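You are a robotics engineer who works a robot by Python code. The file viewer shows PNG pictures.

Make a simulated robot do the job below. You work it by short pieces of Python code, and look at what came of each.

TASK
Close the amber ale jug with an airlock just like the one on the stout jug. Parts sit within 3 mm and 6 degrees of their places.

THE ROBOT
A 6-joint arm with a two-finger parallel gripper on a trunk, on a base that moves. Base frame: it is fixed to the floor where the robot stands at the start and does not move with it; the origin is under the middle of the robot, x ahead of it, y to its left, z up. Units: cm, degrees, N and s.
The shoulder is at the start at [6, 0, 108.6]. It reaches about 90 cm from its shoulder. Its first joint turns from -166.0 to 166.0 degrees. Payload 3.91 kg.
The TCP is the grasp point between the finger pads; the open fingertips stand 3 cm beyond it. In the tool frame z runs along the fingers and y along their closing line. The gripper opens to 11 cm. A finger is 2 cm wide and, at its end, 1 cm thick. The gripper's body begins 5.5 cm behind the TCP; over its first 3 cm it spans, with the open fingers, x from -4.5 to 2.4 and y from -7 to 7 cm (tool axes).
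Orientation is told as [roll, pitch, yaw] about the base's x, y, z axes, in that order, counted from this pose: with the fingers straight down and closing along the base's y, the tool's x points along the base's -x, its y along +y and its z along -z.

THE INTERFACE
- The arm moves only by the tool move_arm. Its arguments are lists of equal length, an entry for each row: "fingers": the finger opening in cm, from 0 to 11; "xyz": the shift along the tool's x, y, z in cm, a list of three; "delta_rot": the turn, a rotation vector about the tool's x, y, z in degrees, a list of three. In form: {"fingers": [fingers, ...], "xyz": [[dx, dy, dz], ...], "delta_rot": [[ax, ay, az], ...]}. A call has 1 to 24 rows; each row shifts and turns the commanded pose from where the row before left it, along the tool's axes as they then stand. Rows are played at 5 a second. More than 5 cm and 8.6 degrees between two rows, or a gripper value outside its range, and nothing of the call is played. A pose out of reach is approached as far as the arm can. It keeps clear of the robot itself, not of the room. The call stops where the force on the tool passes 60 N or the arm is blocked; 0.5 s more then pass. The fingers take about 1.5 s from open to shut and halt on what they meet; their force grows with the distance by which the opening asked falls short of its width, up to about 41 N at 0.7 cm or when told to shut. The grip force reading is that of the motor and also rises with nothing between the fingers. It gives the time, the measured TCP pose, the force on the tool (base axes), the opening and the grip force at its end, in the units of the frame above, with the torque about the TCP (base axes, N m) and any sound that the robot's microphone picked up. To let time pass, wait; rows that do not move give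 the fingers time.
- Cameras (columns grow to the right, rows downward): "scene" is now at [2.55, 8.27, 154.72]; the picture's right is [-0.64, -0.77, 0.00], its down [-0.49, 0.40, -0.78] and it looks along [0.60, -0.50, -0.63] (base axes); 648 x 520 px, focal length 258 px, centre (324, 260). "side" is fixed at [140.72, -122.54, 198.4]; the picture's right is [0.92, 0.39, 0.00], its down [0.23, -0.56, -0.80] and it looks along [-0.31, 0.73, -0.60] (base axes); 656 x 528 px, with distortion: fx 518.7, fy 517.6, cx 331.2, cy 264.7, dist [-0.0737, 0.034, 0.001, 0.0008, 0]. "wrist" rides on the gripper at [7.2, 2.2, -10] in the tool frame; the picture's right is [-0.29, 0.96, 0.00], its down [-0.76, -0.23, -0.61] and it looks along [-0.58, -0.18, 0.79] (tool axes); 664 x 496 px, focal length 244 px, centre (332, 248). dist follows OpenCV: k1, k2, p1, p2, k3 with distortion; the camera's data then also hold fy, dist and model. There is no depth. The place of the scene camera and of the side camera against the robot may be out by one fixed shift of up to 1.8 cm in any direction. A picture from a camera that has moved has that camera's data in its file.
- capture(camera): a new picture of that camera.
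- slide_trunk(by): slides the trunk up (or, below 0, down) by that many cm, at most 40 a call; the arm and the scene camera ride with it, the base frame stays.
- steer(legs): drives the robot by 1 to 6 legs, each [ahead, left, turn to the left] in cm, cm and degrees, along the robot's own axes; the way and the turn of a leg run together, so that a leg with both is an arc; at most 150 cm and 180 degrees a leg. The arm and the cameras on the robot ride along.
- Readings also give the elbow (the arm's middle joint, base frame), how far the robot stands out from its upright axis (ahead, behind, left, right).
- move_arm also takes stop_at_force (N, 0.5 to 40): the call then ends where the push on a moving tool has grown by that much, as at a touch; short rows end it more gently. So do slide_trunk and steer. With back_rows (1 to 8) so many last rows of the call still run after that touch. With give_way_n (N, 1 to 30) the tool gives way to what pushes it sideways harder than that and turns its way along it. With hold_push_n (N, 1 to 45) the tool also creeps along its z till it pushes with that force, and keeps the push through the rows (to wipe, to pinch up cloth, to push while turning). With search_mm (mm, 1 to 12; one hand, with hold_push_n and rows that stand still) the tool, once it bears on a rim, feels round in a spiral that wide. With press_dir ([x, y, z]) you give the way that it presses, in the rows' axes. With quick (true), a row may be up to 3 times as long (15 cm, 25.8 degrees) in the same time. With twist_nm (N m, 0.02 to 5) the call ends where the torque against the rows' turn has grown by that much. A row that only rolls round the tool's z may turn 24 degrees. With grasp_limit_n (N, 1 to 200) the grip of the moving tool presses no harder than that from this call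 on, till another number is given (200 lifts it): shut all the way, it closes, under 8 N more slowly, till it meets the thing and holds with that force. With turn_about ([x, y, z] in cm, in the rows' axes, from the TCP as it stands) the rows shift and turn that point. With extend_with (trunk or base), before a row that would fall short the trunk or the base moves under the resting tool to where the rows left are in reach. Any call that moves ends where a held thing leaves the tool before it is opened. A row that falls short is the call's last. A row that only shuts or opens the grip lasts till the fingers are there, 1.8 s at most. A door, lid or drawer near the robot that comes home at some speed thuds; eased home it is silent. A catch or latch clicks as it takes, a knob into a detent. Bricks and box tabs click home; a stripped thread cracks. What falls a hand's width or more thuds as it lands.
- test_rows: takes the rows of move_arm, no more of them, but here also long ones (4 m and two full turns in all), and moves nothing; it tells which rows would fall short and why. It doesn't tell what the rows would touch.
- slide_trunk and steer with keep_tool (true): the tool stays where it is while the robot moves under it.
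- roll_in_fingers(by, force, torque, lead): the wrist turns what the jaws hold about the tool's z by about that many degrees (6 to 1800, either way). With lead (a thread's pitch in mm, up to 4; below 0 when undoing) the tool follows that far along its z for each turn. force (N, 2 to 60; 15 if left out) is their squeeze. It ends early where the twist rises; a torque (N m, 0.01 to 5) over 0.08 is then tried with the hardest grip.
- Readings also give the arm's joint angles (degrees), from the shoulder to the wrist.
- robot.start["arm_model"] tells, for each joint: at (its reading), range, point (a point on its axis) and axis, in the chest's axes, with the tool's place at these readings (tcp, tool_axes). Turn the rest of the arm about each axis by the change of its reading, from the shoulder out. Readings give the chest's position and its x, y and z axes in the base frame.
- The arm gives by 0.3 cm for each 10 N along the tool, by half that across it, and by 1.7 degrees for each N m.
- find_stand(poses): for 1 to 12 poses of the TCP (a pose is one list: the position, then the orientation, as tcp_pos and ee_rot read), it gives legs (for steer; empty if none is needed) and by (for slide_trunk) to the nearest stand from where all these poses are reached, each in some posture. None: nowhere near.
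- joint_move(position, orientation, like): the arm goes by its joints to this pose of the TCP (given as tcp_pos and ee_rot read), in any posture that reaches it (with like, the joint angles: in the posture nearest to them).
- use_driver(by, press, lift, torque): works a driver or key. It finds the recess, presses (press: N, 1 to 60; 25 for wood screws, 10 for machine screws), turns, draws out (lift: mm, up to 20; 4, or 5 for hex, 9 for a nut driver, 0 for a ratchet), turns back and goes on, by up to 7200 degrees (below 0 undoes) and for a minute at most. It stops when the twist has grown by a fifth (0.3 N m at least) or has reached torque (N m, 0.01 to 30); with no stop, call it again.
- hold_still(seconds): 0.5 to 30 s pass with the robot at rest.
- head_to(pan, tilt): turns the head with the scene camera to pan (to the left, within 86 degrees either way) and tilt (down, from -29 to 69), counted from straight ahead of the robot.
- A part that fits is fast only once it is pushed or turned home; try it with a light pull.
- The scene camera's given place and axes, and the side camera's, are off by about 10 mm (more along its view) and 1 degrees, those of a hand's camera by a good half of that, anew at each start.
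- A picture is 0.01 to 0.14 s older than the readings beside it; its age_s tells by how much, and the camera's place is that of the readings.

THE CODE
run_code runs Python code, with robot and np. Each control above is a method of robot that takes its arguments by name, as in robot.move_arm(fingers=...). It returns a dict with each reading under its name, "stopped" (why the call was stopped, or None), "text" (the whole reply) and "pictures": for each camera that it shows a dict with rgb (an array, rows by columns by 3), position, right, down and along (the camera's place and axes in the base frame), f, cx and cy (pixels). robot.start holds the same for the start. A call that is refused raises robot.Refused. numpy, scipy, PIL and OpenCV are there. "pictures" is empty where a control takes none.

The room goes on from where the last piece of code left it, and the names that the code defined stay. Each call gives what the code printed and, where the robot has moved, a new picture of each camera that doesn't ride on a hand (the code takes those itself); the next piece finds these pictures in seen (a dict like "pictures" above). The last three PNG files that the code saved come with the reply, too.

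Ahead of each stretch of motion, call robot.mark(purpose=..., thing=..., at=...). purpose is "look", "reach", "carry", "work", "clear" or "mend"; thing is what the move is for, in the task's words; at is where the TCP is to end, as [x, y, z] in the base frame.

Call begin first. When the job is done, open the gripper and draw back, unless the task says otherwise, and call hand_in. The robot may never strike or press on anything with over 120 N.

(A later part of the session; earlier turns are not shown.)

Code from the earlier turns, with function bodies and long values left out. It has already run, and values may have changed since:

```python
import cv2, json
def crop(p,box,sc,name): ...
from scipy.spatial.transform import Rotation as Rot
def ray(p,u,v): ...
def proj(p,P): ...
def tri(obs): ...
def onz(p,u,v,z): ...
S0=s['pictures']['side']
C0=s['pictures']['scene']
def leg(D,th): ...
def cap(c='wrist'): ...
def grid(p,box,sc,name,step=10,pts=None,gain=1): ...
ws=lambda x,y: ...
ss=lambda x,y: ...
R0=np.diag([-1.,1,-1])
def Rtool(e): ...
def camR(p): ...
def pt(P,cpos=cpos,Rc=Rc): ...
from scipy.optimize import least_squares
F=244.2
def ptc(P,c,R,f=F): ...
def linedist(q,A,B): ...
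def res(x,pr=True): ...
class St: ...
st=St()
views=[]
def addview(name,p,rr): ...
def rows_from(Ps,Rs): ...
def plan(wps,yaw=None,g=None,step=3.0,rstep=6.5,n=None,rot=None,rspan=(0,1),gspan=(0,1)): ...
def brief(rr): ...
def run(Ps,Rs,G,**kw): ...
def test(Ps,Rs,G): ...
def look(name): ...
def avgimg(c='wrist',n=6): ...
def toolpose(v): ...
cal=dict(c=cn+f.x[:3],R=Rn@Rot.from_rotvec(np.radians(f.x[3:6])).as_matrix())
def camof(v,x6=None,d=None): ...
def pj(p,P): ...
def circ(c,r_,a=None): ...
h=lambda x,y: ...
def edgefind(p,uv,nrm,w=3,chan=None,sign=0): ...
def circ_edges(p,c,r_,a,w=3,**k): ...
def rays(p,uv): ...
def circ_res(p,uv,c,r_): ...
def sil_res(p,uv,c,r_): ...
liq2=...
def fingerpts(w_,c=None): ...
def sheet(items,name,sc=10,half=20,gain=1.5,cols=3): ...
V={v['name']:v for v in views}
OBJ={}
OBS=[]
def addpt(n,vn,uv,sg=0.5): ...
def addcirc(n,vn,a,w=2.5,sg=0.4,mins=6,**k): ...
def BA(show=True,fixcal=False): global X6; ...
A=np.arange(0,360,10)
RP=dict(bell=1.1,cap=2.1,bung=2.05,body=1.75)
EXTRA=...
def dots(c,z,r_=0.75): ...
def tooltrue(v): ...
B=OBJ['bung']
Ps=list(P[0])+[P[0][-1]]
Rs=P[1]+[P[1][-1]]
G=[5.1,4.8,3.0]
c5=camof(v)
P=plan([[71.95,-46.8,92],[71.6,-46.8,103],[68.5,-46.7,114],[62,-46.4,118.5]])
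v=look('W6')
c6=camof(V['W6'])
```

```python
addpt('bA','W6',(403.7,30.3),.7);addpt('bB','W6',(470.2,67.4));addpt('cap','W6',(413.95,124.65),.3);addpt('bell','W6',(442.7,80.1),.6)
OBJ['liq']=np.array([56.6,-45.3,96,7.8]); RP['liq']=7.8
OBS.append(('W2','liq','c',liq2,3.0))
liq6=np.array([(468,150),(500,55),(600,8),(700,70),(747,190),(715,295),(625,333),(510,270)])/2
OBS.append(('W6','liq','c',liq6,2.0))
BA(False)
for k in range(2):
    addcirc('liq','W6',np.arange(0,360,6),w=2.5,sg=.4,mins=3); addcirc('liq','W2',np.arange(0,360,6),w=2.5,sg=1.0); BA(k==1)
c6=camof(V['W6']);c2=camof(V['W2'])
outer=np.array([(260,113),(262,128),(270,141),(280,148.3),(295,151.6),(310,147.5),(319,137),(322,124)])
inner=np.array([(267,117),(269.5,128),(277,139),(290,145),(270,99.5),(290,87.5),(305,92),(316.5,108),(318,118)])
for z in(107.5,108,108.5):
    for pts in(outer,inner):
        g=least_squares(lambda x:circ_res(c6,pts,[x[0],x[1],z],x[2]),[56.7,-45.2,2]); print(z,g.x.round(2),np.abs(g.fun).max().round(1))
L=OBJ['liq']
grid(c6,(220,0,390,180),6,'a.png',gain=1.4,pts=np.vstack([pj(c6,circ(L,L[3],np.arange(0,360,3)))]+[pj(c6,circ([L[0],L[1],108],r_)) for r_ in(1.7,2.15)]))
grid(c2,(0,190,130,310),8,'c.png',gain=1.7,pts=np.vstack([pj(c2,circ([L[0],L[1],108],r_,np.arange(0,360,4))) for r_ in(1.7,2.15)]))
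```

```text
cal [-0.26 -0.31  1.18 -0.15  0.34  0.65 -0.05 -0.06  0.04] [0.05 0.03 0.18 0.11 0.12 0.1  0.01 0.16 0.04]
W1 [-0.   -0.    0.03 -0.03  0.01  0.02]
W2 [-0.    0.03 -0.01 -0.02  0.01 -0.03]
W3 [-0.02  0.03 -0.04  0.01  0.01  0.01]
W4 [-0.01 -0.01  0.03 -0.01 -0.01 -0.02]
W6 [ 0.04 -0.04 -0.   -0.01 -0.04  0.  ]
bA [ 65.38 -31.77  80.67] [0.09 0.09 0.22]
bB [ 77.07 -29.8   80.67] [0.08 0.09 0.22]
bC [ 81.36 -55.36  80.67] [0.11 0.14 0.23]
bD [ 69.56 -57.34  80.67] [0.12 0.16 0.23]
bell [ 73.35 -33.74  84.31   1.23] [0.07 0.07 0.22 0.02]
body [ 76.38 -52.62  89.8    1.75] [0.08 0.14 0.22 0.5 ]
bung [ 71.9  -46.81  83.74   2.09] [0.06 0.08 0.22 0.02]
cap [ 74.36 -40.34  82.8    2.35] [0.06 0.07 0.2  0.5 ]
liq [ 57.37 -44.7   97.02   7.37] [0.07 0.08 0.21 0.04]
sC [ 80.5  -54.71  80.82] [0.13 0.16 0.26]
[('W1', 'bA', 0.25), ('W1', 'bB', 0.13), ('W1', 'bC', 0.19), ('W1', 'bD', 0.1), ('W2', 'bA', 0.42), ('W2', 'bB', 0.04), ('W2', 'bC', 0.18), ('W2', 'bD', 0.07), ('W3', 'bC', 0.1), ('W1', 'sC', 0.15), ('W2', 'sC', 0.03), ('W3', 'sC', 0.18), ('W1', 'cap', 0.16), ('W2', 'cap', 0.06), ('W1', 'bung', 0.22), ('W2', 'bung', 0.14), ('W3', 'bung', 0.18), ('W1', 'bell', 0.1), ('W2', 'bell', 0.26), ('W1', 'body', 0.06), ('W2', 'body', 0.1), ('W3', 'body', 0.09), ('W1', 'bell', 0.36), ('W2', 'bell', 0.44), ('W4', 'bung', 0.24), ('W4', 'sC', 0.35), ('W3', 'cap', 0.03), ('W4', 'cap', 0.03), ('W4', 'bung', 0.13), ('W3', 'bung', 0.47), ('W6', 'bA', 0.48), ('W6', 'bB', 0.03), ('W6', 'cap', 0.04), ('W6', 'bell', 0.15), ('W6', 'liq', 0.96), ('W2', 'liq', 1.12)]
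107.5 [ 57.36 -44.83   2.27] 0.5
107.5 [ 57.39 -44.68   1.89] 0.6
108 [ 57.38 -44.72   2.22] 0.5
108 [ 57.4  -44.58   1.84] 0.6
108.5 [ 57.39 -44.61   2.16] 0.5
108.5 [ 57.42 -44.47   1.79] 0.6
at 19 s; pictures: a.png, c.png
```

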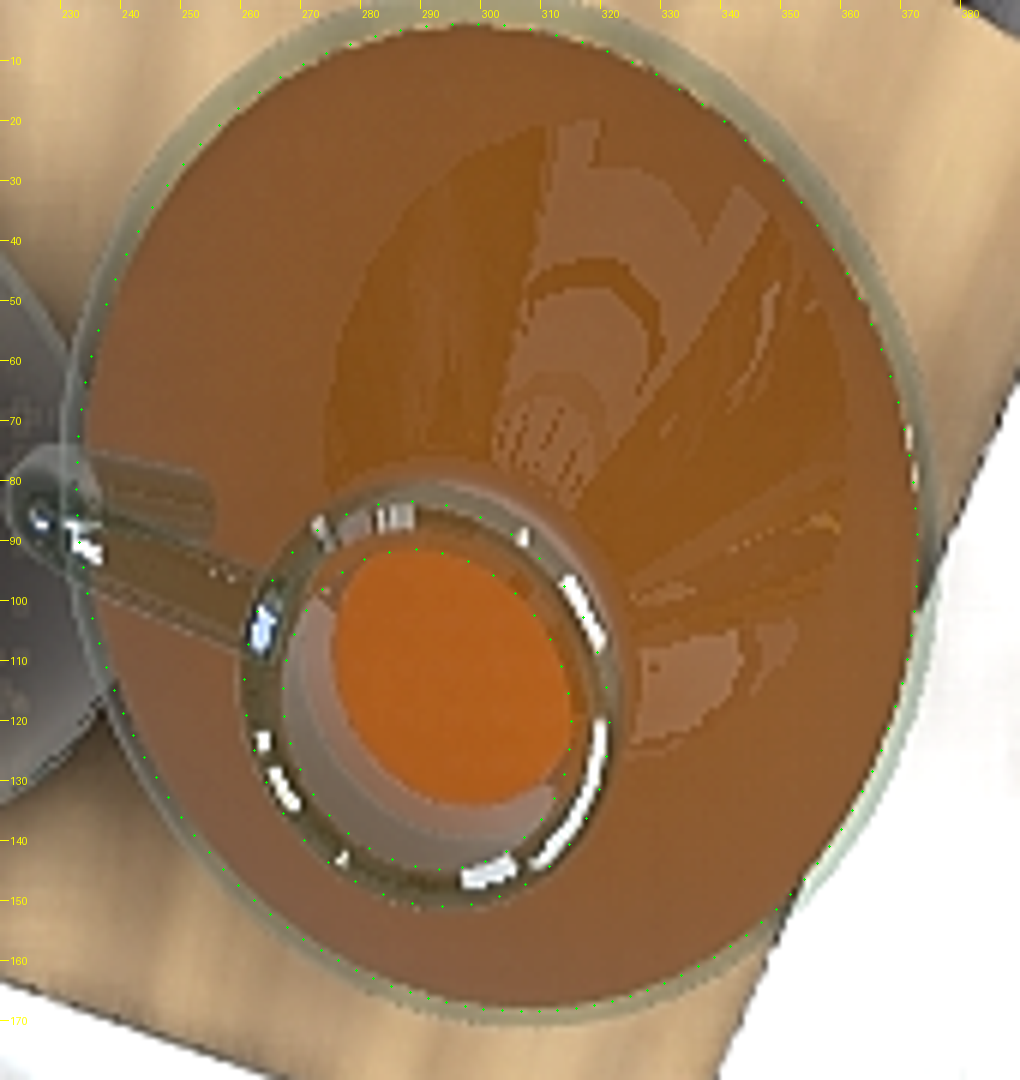

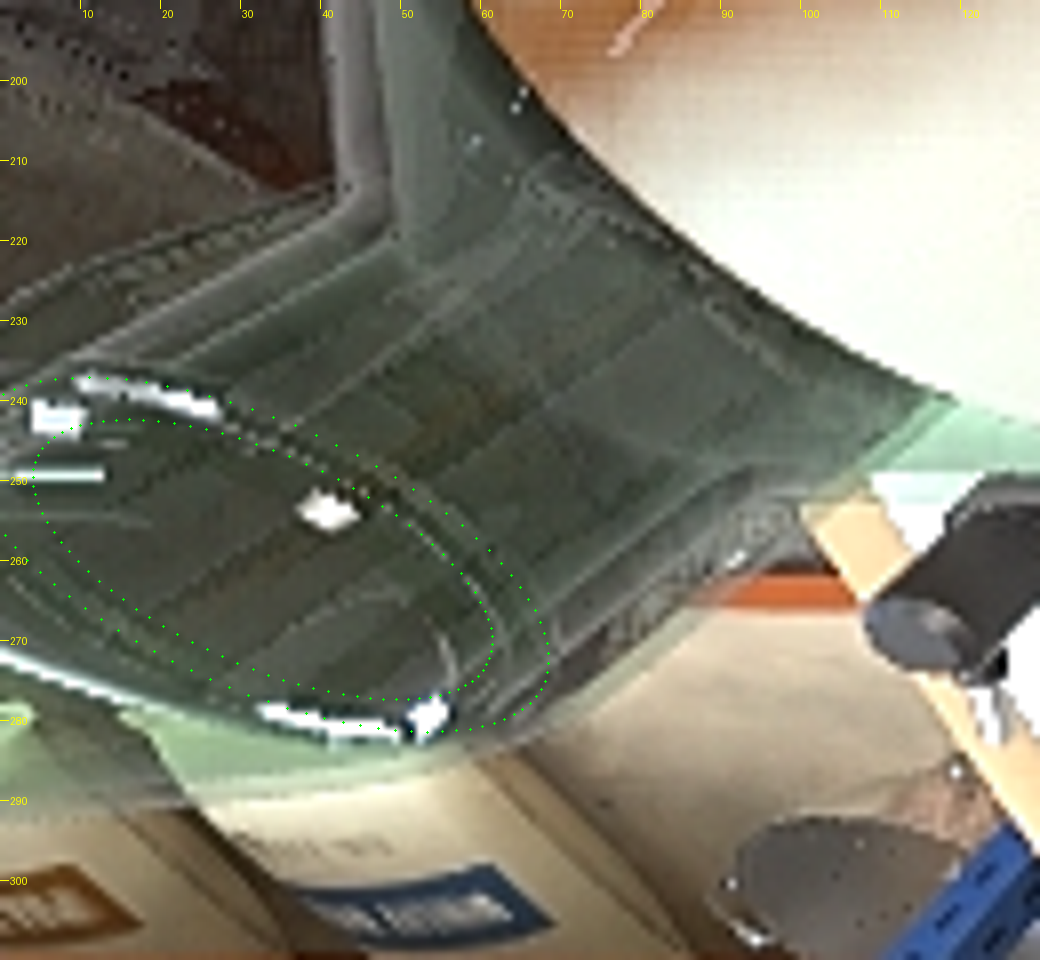

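```python
def heldcirc(v,z0,r_,a=A,w=3,fixr=True,x0=(0,0)):
    # circle square to the tool axis, in tool frame
    Fl=np.diag([1.,1,1]); p=dict(position=cal['c'],right=cal['R'][:,0],down=cal['R'][:,1],along=cal['R'][:,2],f=F,cx=332.,cy=248.,rgb=v['p']['rgb'])
    c=np.array([x0[0],x0[1],z0])
    for k in range(3):
        uv,sg=circ_edges(p,c,r_,a,w); uv=uv[sg>5]
        g=least_squares(lambda x:circ_res(p,uv,x,r_),c,loss='soft_l1',f_scale=.4); c=g.x
    return c,float(np.sqrt((g.fun**2).mean())),p
for vn in('W4','W6'): print(vn,heldcirc(V[vn],1.8,OBJ['bung'][3],x0=(0.2 if vn=='W4' else 0,0))[:2])
for v in views[1:]: print(v['name'],(tooltrue(v)[0]-v['cmd']).round(2),Rot.from_matrix(tooltrue(v)[1]@R0).as_euler('xyz',degrees=True).round(2))
M=np.array([57.38,-44.68,108.5])
P=plan([[58.6,-45.0,117.3],[M[0]+0.12,M[1]+0.05,115.2]],n=6)
r=run(*P)
v=look('W7'); V['W7']=v; v['p']['rgb']=avgimg()['rgb']; c7=camof(v)
grid(c7,(280,130,390,270),7,'a.png',gain=1.4,pts=np.vstack([pj(c7,circ(M,r_)) for r_ in(1.79,2.16)]))
crop(v['p'],(0,0,664,496),2,'b.png')
```

```text
W4 (array([0.21259734, 0.00573454, 1.8028246 ]), 0.20308705468217644)
W6 (array([6.44405633e-02, 8.26886091e-04, 1.82025977e+00]), 0.675386578954474)
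W2 [-0.16  0.05  0.19] [ -0.12   0.13 -61.92]
W3 [-0.1  -0.09  0.15] [  0.23   0.33 -41.73]
W4 [-0.02 -0.06  0.19] [  0.     0.11 -41.82]
W5 [-0.03 -0.08  0.02] [ -0.07   0.34 -41.76]
W6 [-0.13 -0.09  0.1 ] [-2.000e-02  1.800e-01 -4.171e+01]
{'stopped': None, 'clock': 20.2, 'tcp_pos': [57.28, -44.53, 115.24], 'ee_rot': [0.0, 0.3, -41.7], 'ft_force': [-0.4, 0.9, -0.3], 'moment': [0.0, 0.02, -0.01], 'grip_width': 4.0, 'gripper_force': 41.3, 'joint angles': [14.8, 25.4, 0.0, 71.3, -0.1, 83.4, -57.6]}
joints allow a turn about the tool's z of: [230.0, -110.0] | trunk travel left (down, up): [-52.6, 6.4] | chest position: [64.27, 6.66, 108.63]
cmd [ 57.5  -44.63 115.2 ] meas-cmd [-0.22  0.1   0.04]
W7 cam in tool [  7.     2.13 -10.17]
at 20 s; pictures: scene, side, a.png, b.png
```

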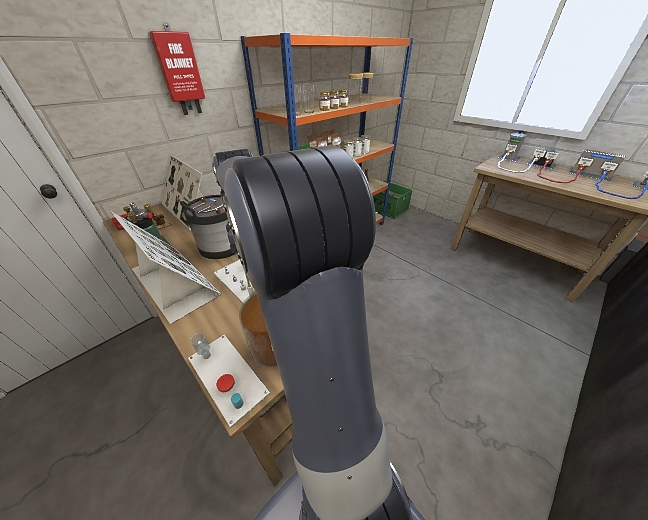

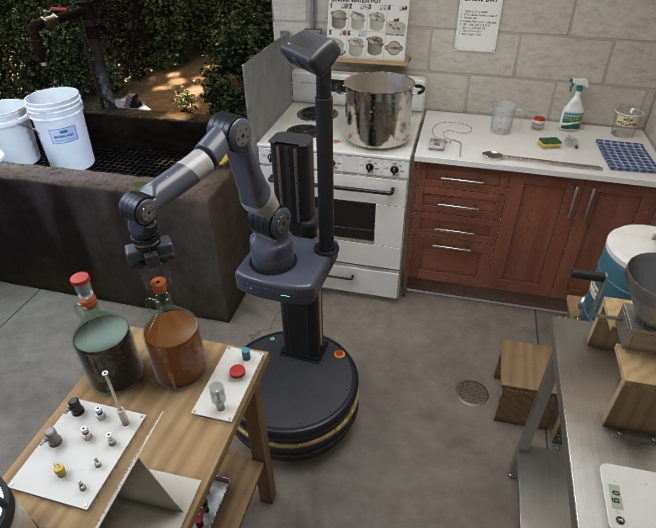

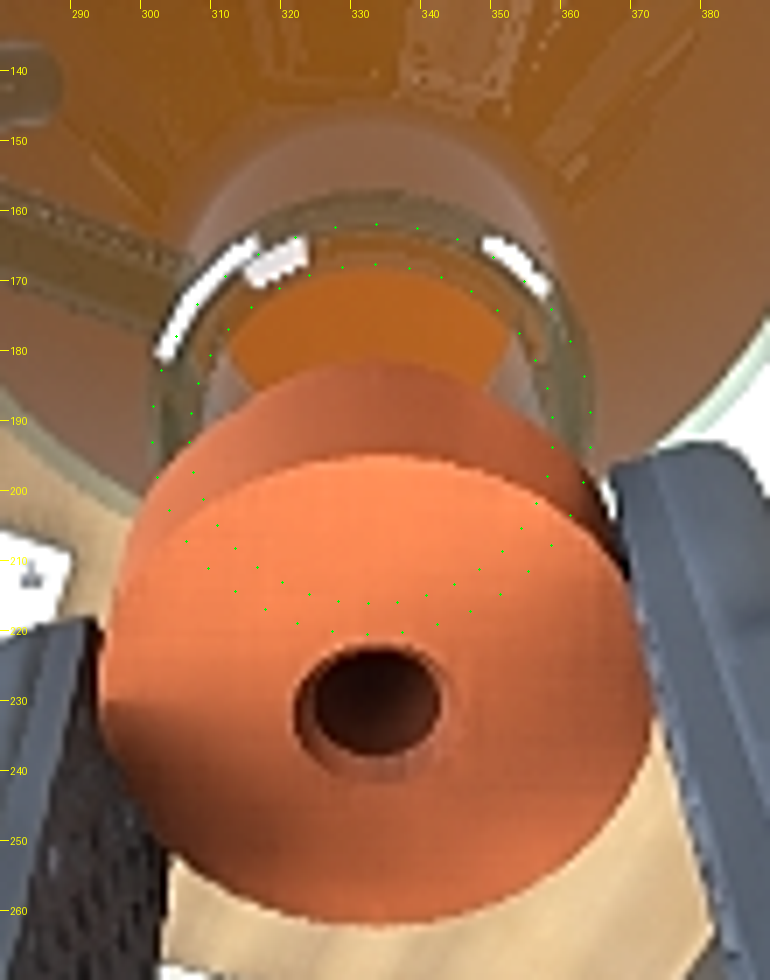

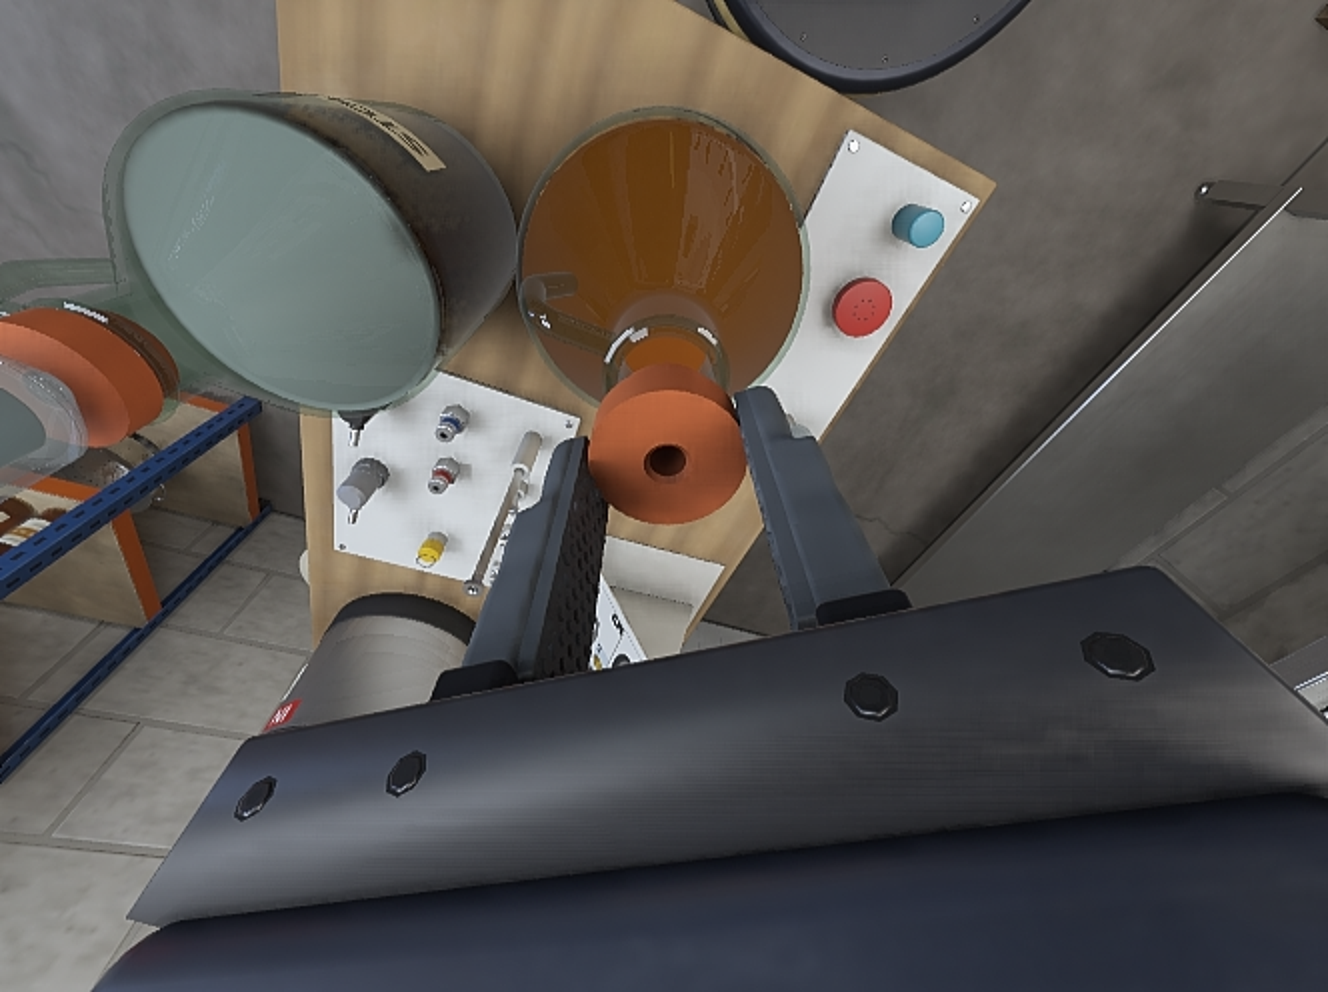

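```python
def corner(c,q):
    g=cv2.cvtColor(c['rgb'],cv2.COLOR_RGB2GRAY).astype(np.float32); p=np.array([[q-0.5]],np.float32)
    cv2.cornerSubPix(g,p,(3,3),(-1,-1),(3,40,0.01)); return p[0,0]+.5
print({n:pj(c7,OBJ[n][:3])[0].round(1) for n in OBJ})
addpt('bA','W7',(424.7,64.8),.7); addpt('bB','W7',(489.7,101.3),.7); addpt('cap','W7',(432.0,154.5),.6)
addcirc('liq','W7',np.arange(-10,215,6),w=2.5,sg=.4,mins=3)
BA(False)
OBJ['bore']=np.array([57.38,-44.68,108.3,1.68]); RP['bore']=1.68
for k in range(2):
    addcirc('liq','W7',np.arange(-10,215,6),w=2.5,sg=.4,mins=3)
    u6=addcirc('bore','W6',np.arange(35,150,8),w=2.5,sg=.3,mins=2,chan=(1,0,-1),sign=-1)
    u7=addcirc('bore','W7',np.arange(75,170,6),w=2.5,sg=.3,mins=2,chan=(1,0,-1),sign=-1)
    if k==0: EXTRA.append(lambda o:(o['bore'][:2]-o['liq'][:2])/0.05)
    BA(k==1)
c6,c7=camof(V['W6']),camof(V['W7']); Bo=OBJ['bore']
sheet([(c6,(292,115),np.vstack([u6,pj(c6,circ(Bo,Bo[3]))])),(c7,(333,190),np.vstack([u7,pj(c7,circ(Bo,Bo[3]))]))],'a.png',sc=8,half=40,cols=2)
sheet([(c7,pj(c7,OBJ[n][:3])[0],pj(c7,OBJ[n][:3])) for n in('bA','bB','cap')],'b.png',sc=12,half=14,gain=1)
tp,Rp=tooltrue(V['W7']); print(tp,'bore in tool',Rp.T@(Bo[:3]-tp),'bung bottom world',tp+Rp@[0.05,0,4.8])
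```

```text
{'bA': array([424.8,  64.7]), 'bB': array([489.7,  99.9]), 'bC': array([401.2, 231.2]), 'bD': array([350.1, 213.4]), 'sC': array([400.3, 227.6]), 'bell': array([463.3, 114.7]), 'cap': array([431.9, 155. ]), 'bung': array([396.3, 182.1]), 'body': array([402.2, 236.7]), 'liq': array([331.3, 147.6])}
cal [-0.25 -0.31  1.19 -0.2   0.36  0.66 -0.05 -0.06  0.04] [0.05 0.03 0.18 0.11 0.11 0.09 0.01 0.16 0.03]
W1 [-0.    0.    0.02 -0.02  0.01  0.01]
W2 [-0.    0.04 -0.   -0.02  0.02 -0.05]
W3 [-0.02  0.02 -0.03  0.01  0.01  0.01]
W4 [-0.   -0.02  0.03 -0.01 -0.01 -0.02]
W6 [-0.02 -0.05  0.06  0.02 -0.08 -0.01]
W7 [ 0.05  0.01 -0.09 -0.03  0.01  0.04]
bA [ 65.4  -31.8   80.69] [0.08 0.09 0.21]
bB [ 77.1  -29.83  80.69] [0.08 0.08 0.21]
bC [ 81.37 -55.38  80.69] [0.11 0.13 0.22]
bD [ 69.57 -57.36  80.69] [0.11 0.15 0.22]
bell [ 73.37 -33.75  84.33   1.23] [0.06 0.07 0.22 0.02]
body [ 76.39 -52.63  89.81   1.75] [0.08 0.14 0.22 0.5 ]
bore [ 57.44 -44.74 108.38   1.79] [0.05 0.08 0.24 0.04]
bung [ 71.9  -46.82  83.75   2.09] [0.06 0.08 0.22 0.02]
cap [ 74.37 -40.35  82.8    2.35] [0.06 0.07 0.2  0.5 ]
liq [ 57.37 -44.72  97.01   7.4 ] [0.06 0.07 0.2  0.03]
sC [ 80.51 -54.72  80.84] [0.13 0.15 0.26]
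[('W1', 'bA', 0.22), ('W1', 'bB', 0.09), ('W1', 'bC', 0.19), ('W1', 'bD', 0.1), ('W2', 'bA', 0.51), ('W2', 'bB', 0.15), ('W2', 'bC', 0.18), ('W2', 'bD', 0.06), ('W3', 'bC', 0.13), ('W1', 'sC', 0.15), ('W2', 'sC', 0.02), ('W3', 'sC', 0.17), ('W1', 'cap', 0.14), ('W2', 'cap', 0.07), ('W1', 'bung', 0.19), ('W2', 'bung', 0.12), ('W3', 'bung', 0.18), ('W1', 'bell', 0.1), ('W2', 'bell', 0.26), ('W1', 'body', 0.05), ('W2', 'body', 0.1), ('W3', 'body', 0.12), ('W1', 'bell', 0.36), ('W2', 'bell', 0.44), ('W4', 'bung', 0.24), ('W4', 'sC', 0.36), ('W3', 'cap', 0.03), ('W4', 'cap', 0.03), ('W4', 'bung', 0.13), ('W3', 'bung', 0.47), ('W6', 'bA', 0.36), ('W6', 'bB', 0.18), ('W6', 'cap', 0.09), ('W6', 'bell', 0.17), ('W6', 'liq', 0.97), ('W2', 'liq', 1.17), ('W7', 'bA', 0.23), ('W7', 'bB', 0.97), ('W7', 'cap', 0.36), ('W7', 'liq', 1.19), ('W6', 'bore', 1.23), ('W7', 'bore', 0.53)]
[ 57.38323887 -44.61898807 115.23427736] bore in tool [-0.15030598 -0.05642056  6.85565615] bung bottom world [ 57.33208321 -44.57073139 110.43453212]
at 20 s; pictures: a.png, b.png
```

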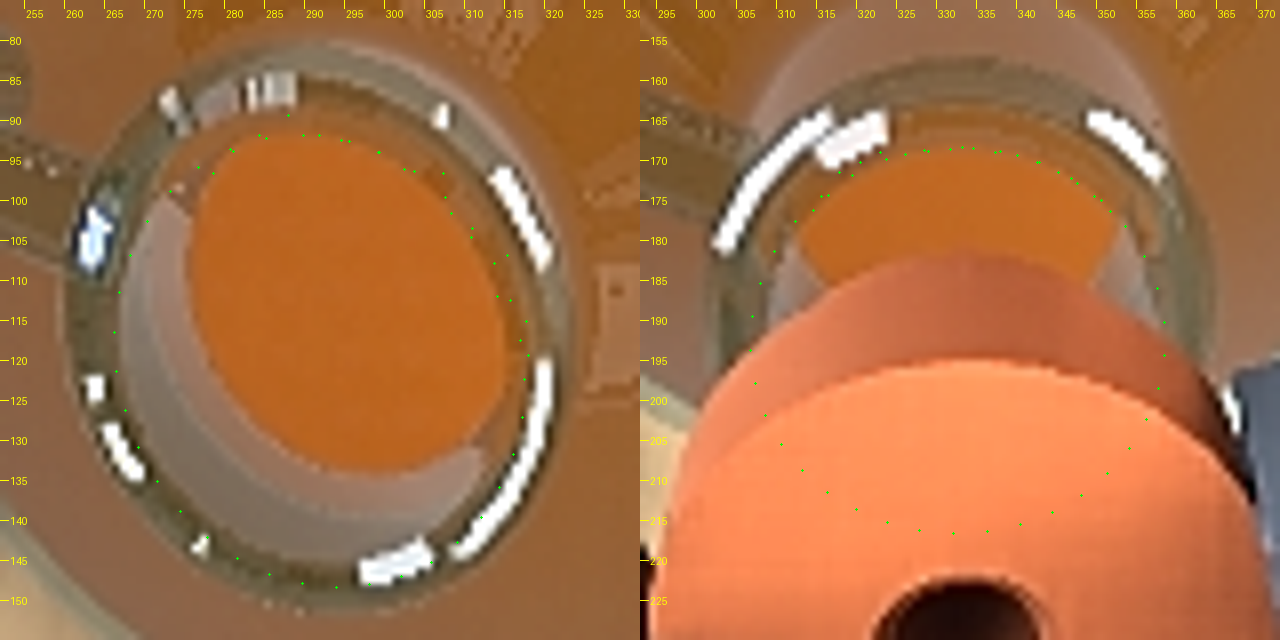

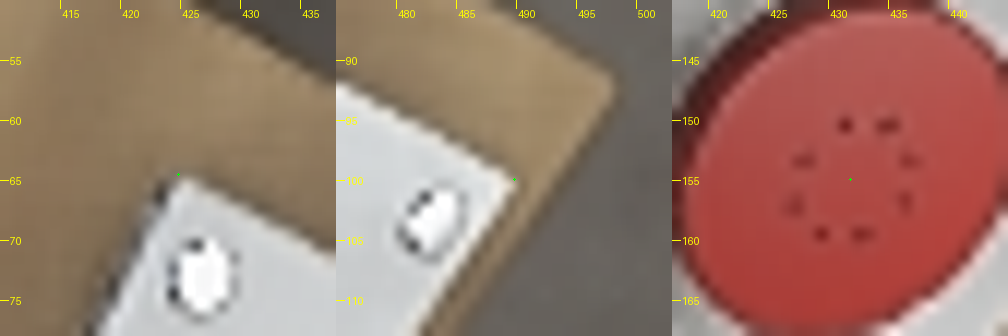

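```python
OBS[:]=[o for o in OBS if o[1]!='bore' and o[:2]!=('W7','bB')]; EXTRA.pop(); addpt('bB','W7',(489.8,100.1),.5); BA(False)
x,y=st.p[0]+0.05,st.p[1]-0.13
Ps=[np.array([x,y,z]) for z in (114.7,114.2,113.8,113.45,113.1,112.8,112.5,112.2,111.9,111.65,111.4,111.2)]
r=run(Ps,[st.R]*len(Ps),[3.0]*len(Ps),stop_at_force=12)
v=look('W8'); V['W8']=v; c8=camof(v); grid(c8,(280,130,390,270),7,'a.png',gain=1.4)
```

```text
{'stopped': None, 'clock': 23.0, 'tcp_pos': [57.35, -44.68, 111.66], 'ee_rot': [-0.1, 0.3, -41.7], 'ft_force': [-0.6, 2.7, 7.3], 'moment': [0.1, 0.02, 0.04], 'grip_width': 4.0, 'gripper_force': 41.0, 'joint angles': [14.7, 27.1, 0.0, 75.5, -0.2, 77.6, -57.4]}
joints allow a turn about the tool's z of: [230.0, -110.0] | trunk travel left (down, up): [-52.6, 6.4] | chest position: [64.25, 6.66, 108.7] | heard: snap
cmd [ 57.55 -44.76 111.2 ] meas-cmd [-0.2   0.08  0.46]
W8 cam in tool [ 7.09  2.17 -9.92]
at 23 s; pictures: scene, side, a.png
```

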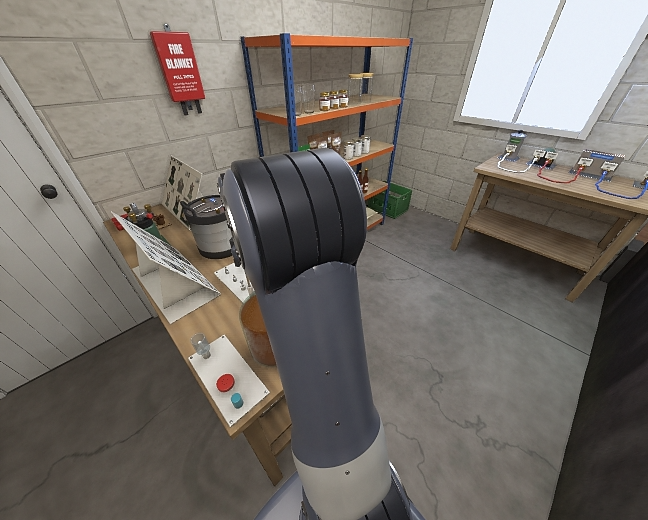

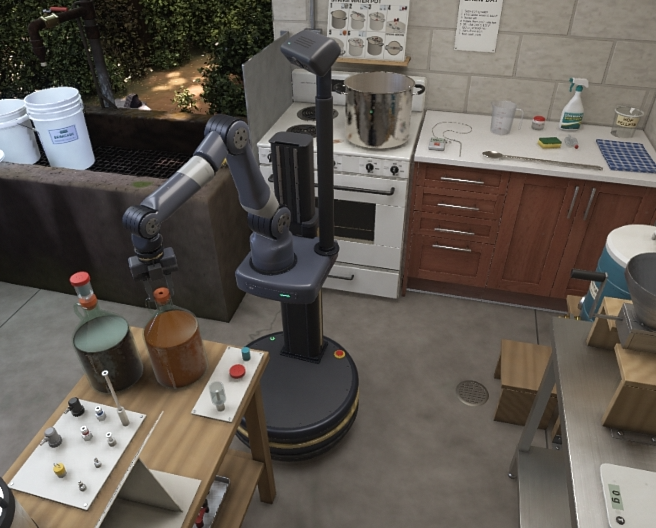

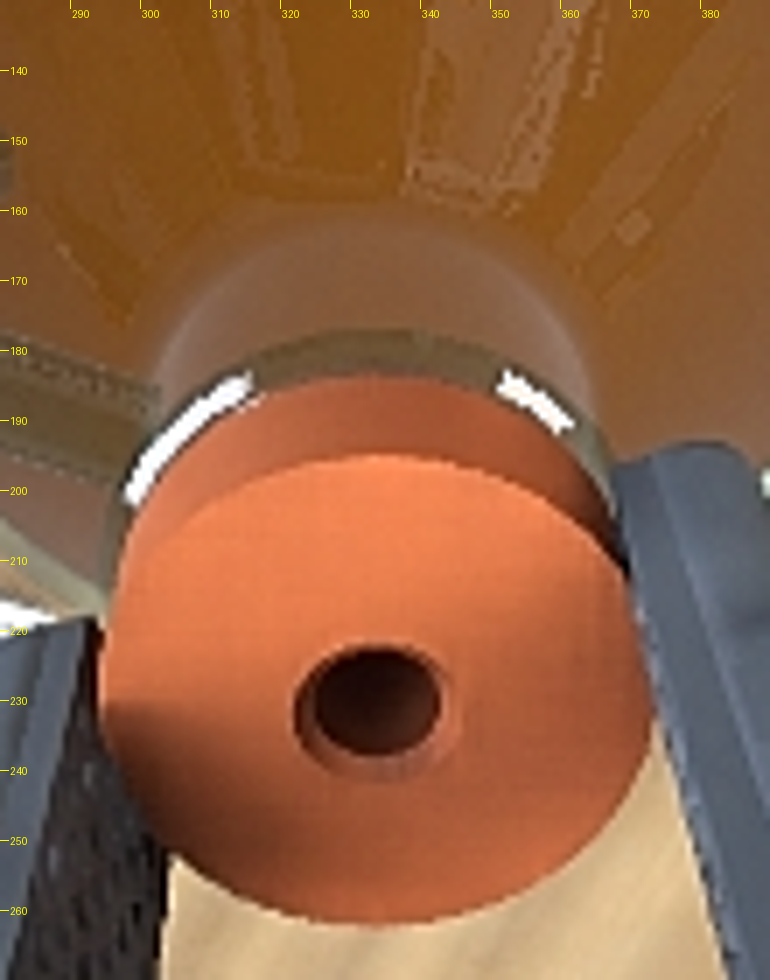

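```python
robot.mark(purpose='work',thing='press the bung home',at=[57.4,-44.7,111.5])
x,y=st.p[:2]
Ps=[np.array([x,y+0.04,z]) for z in (111.0,110.8)]
r=run(Ps,[st.R]*len(Ps),[3.0]*len(Ps),stop_at_force=18)
v=look('W9'); V['W9']=v; c9=camof(v); grid(c9,(280,130,390,270),7,'a.png',gain=1.4)
print(toolpose(V['W8'])[0],toolpose(v)[0],heldcirc(v,1.8,OBJ['bung'][3])[:2],heldcirc(V['W8'],1.8,OBJ['bung'][3])[:2])
```

```text
{'stopped': None, 'clock': 23.7, 'tcp_pos': [57.36, -44.68, 111.66], 'ee_rot': [-0.1, 0.3, -41.7], 'ft_force': [0.0, 1.8, 17.4], 'moment': [0.21, 0.01, 0.0], 'grip_width': 4.0, 'gripper_force': 41.2, 'joint angles': [14.7, 27.1, 0.0, 75.5, -0.2, 77.5, -57.4]}
joints allow a turn about the tool's z of: [230.0, -110.0] | trunk travel left (down, up): [-52.6, 6.4] | chest position: [64.25, 6.69, 108.71]
cmd [ 57.55 -44.72 110.8 ] meas-cmd [-0.19  0.04  0.86]
W9 cam in tool [ 7.1   2.17 -9.92]
[ 57.38688165 -44.73347353 111.62259667] [ 57.39181011 -44.73034352 111.62376651] (array([ 0.0751363 , -0.01171027,  1.81096922]), 0.8573403649676296) (array([ 0.067587  , -0.00871595,  1.82176075]), 0.755249798187661)
at 24 s; pictures: scene, side, a.png
```

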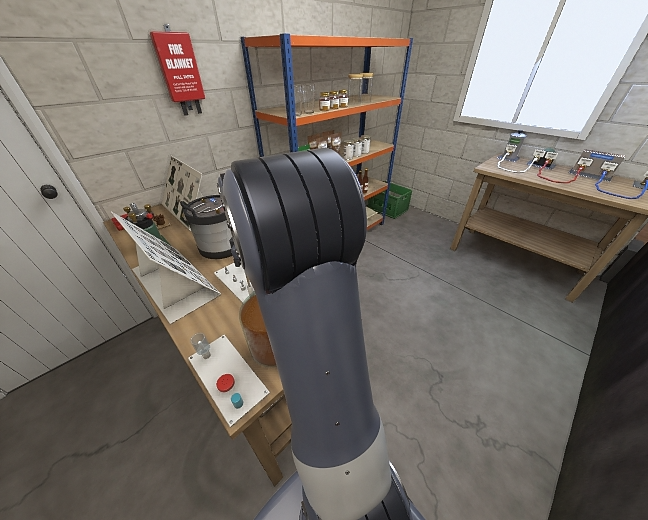

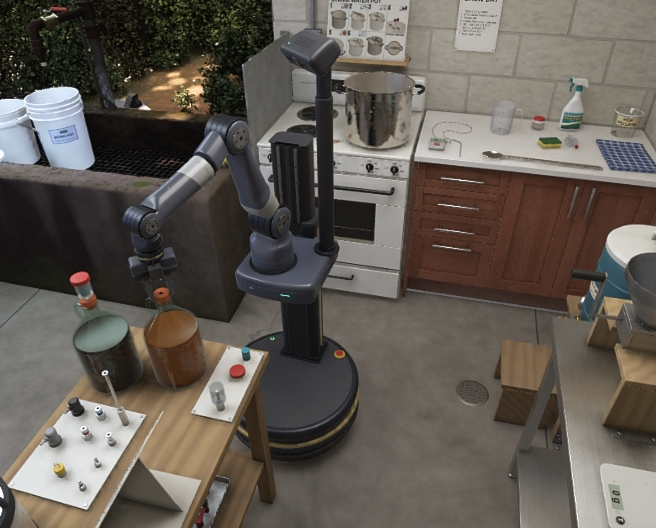

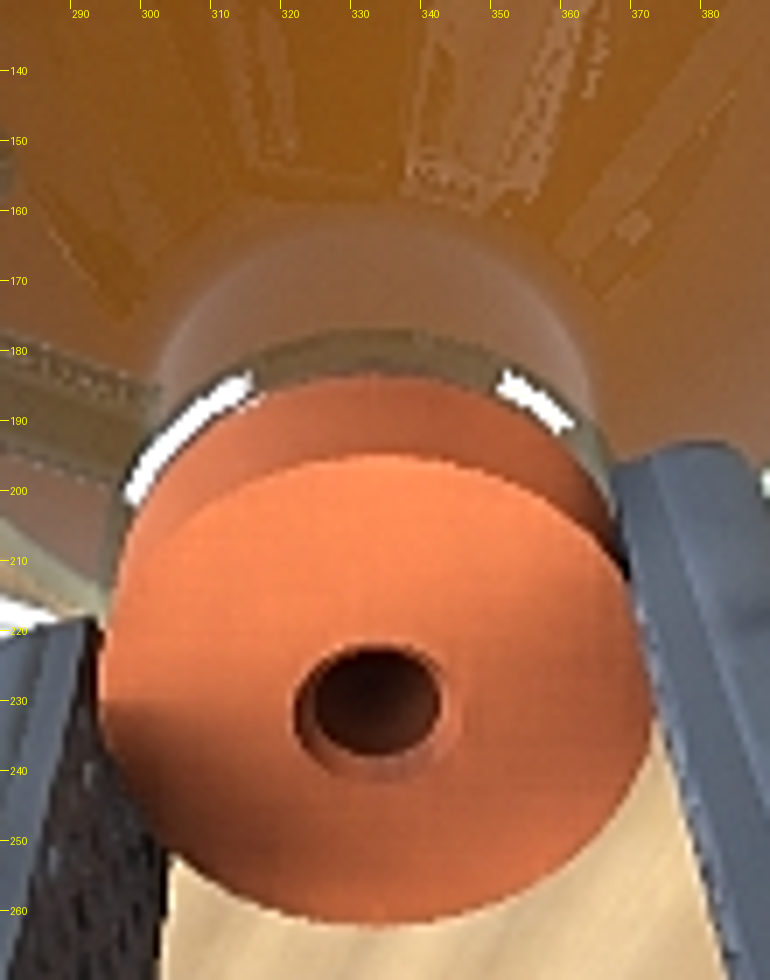

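```python
c3=camof(V['W3']);c4=camof(V['W4']);Bd=OBJ['body']
def fitzr(c,pts,xy,z0,r0,fr=None):
    g=least_squares(lambda x:circ_res(c,np.array(pts,float),[xy[0],xy[1],x[0]],x[1] if fr is None else fr),[z0,r0]); return g.x.round(2),np.abs(g.fun).max().round(1)
print('rim outer',fitzr(c3,[(321.3,318),(376.2,316),(348,299.8),(326,307),(370,305)],Bd,89.8,1.9))
print('rim inner',fitzr(c3,[(325,318),(372,316),(348,302.7)],Bd,89.8,1.6))
print('chamber bottom',fitzr(c3,[(344.5,250.3),(322.6,266),(367,266),(345,283.5)],Bd,85,1.9))
print('holder top',fitzr(c3,[(333,258),(355,258),(344,267.5)],Bd,83,1))
print('holder hole',fitzr(c3,[(336,258.5),(351,258.5),(344,264.5),(344,253)],Bd,83,.6))
print('stem',fitzr(c3,[(338,258.5),(349,258.5),(344,262.7),(344,254.5)],Bd,83,.5))
print('tube top',fitzr(c3,[(342,298.7),(352,298.7),(347,295.3),(347,302)],Bd,88,.4))
print('holder base',fitzr(c3,[(343,233.7),(331.3,243),(353.7,243)],Bd,80.7,1))
c7=camof(V['W7']); grid(c7,(0,120,110,270),7,'a.png',gain=1.2)
c8=camof(V['W9']); grid(c8,(0,130,130,330),5.5,'b.png',gain=1.2)
S=avgimg('side'); grid(S,(60,260,190,330),9,'c.png',gain=1.3)
```

```text
rim outer (array([89.82,  1.93]), np.float64(0.4))
rim inner (array([89.85,  1.65]), np.float64(0.0))
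chamber bottom (array([84.57,  1.94]), np.float64(0.3))
holder top (array([83.4 ,  1.01]), np.float64(0.2))
holder hole (array([83.34,  0.69]), np.float64(0.2))
stem (array([83.31,  0.5 ]), np.float64(0.2))
tube top (array([88.08,  0.38]), np.float64(0.1))
holder base (array([80.88,  1.12]), np.float64(0.1))
at 24 s; pictures: a.png, b.png, c.png
```

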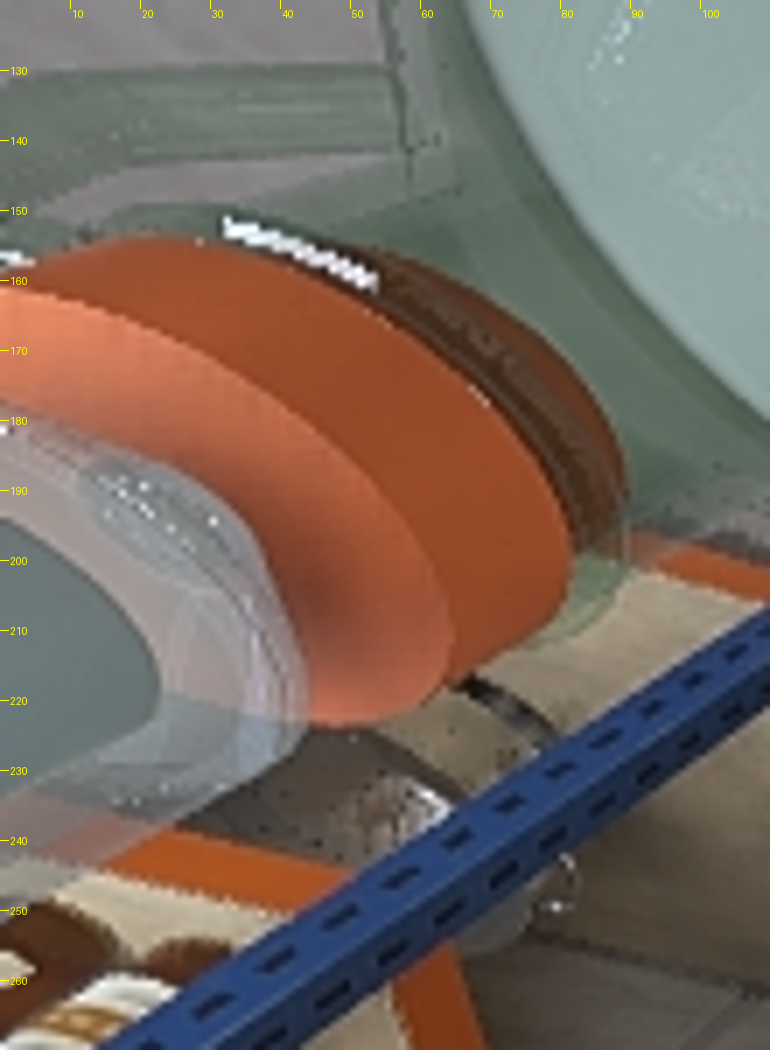

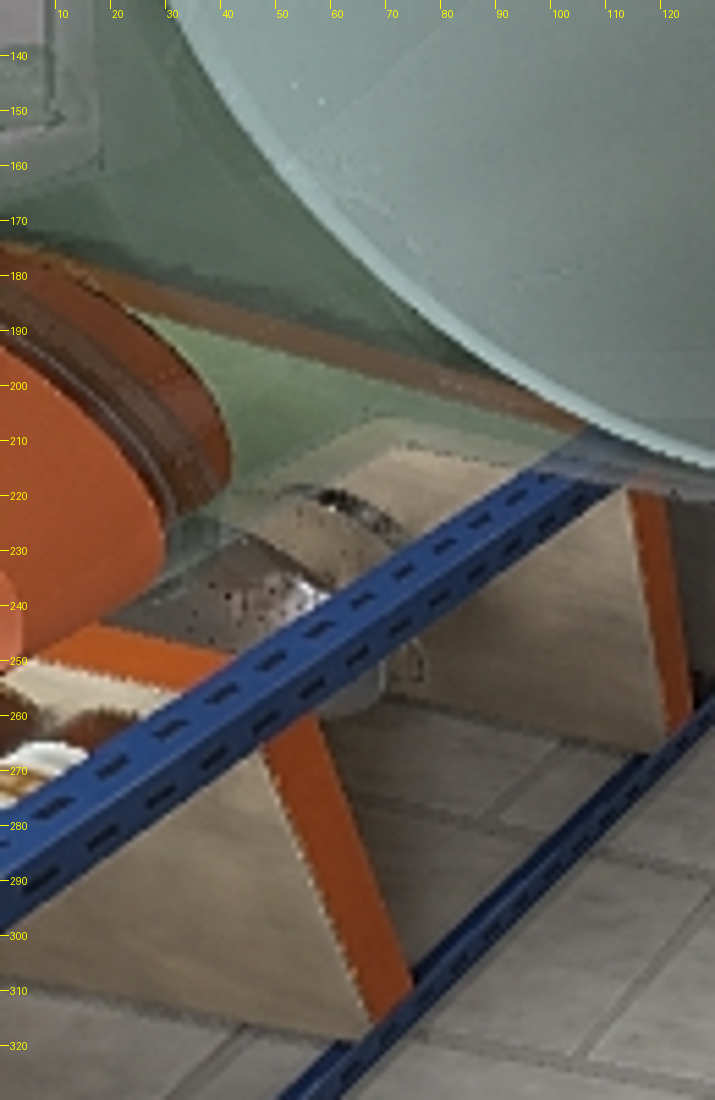

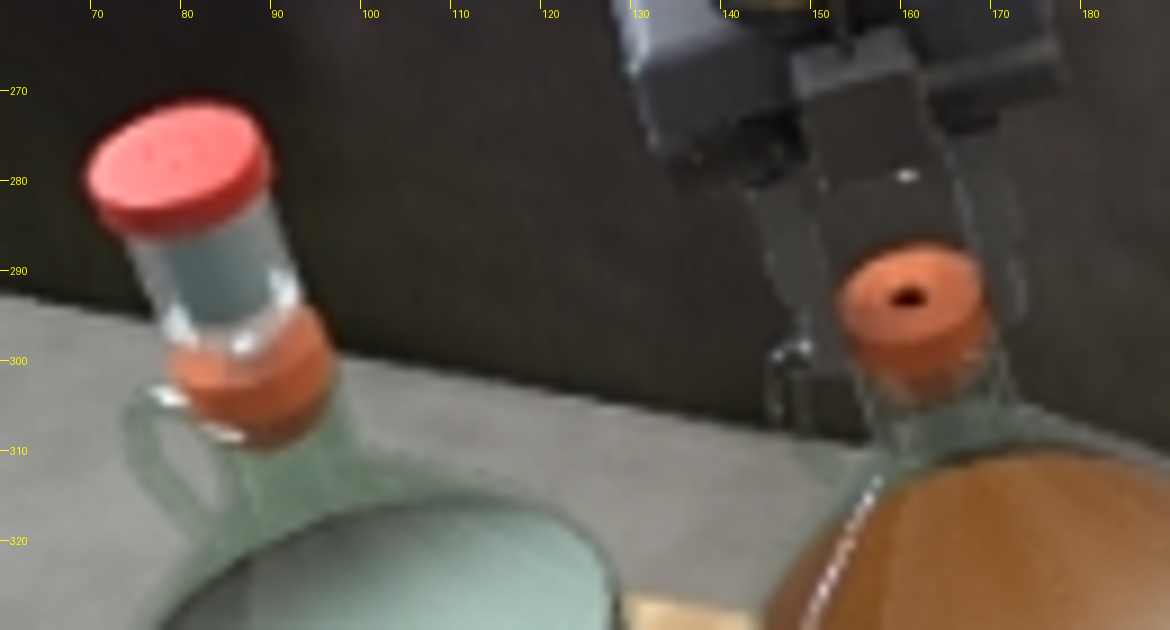

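```python
print('poster corner',tri([(S0,163.5,411),(C0,353.6,186.4)]))
robot.mark(purpose='clear',thing='bung',at=[57.5,-44.7,115])
x,y=st.p[:2]
Ps=[np.array([x,y,z]) for z in (111.3,111.5,111.5,111.5)]
r=run(Ps,[st.R]*4,[3.0,4.8,5.4,5.6])
assert r['grip_width']>4.6
robot.mark(purpose='reach',thing='airlock body',at=[76.4,-52.6,89.3])
P=plan([[x+.1,y,114.5],[62,-46.3,116.5],[71,-50,111.5],[75.8,-52.3,103],[76.47,-52.58,95.5]],g=5.6)
r=run(*P)
v=look('W10'); V['W10']=v; v['p']['rgb']=avgimg()['rgb']; c10=camof(v); crop(v['p'],(0,0,664,496),2,'a.png')
grid(c10,(285,125,385,245),8,'b.png',gain=1.2,pts=np.vstack([pj(c10,circ([Bd[0],Bd[1],z],1.93)) for z in(89.82,84.57)]))
```

```text
poster corner (array([ 80.5 , -73.51, 106.62]), [np.float64(0.48), np.float64(0.48)])
{'stopped': None, 'clock': 25.7, 'tcp_pos': [57.27, -44.7, 111.45], 'ee_rot': [0.1, -0.1, -41.7], 'ft_force': [-0.6, 0.3, 0.3], 'moment': [-0.01, -0.01, 0.0], 'grip_width': 5.62, 'gripper_force': 0.1, 'joint angles': [14.9, 27.0, 0.0, 75.6, 0.2, 77.4, -57.7]}
mean force: [0.16, 0.08, -0.05] | joints allow a turn about the tool's z of: [230.0, -110.0] | trunk travel left (down, up): [-52.6, 6.4] | chest position: [64.24, 6.6, 108.62]
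cmd [ 57.55 -44.72 111.5 ] meas-cmd [-0.28  0.02 -0.05]
{'stopped': None, 'clock': 30.1, 'tcp_pos': [76.36, -52.5, 95.66], 'ee_rot': [0.1, -0.1, -41.7], 'ft_force': [0.2, 0.2, 0.6], 'moment': [0.0, 0.01, -0.02], 'grip_width': 5.62, 'gripper_force': 0.0, 'joint angles': [-6.7, 49.9, 0.0, 67.7, 0.2, 62.4, -36.1]}
joints allow a turn about the tool's z of: [200.0, -130.0] | trunk travel left (down, up): [-52.6, 6.4] | chest position: [64.29, 6.56, 108.62]
cmd [ 76.47 -52.58  95.5 ] meas-cmd [-0.11  0.08  0.16]
W10 cam in tool [ 7.08  2.32 -9.89]
at 30 s; pictures: scene, side, a.png, b.png
```

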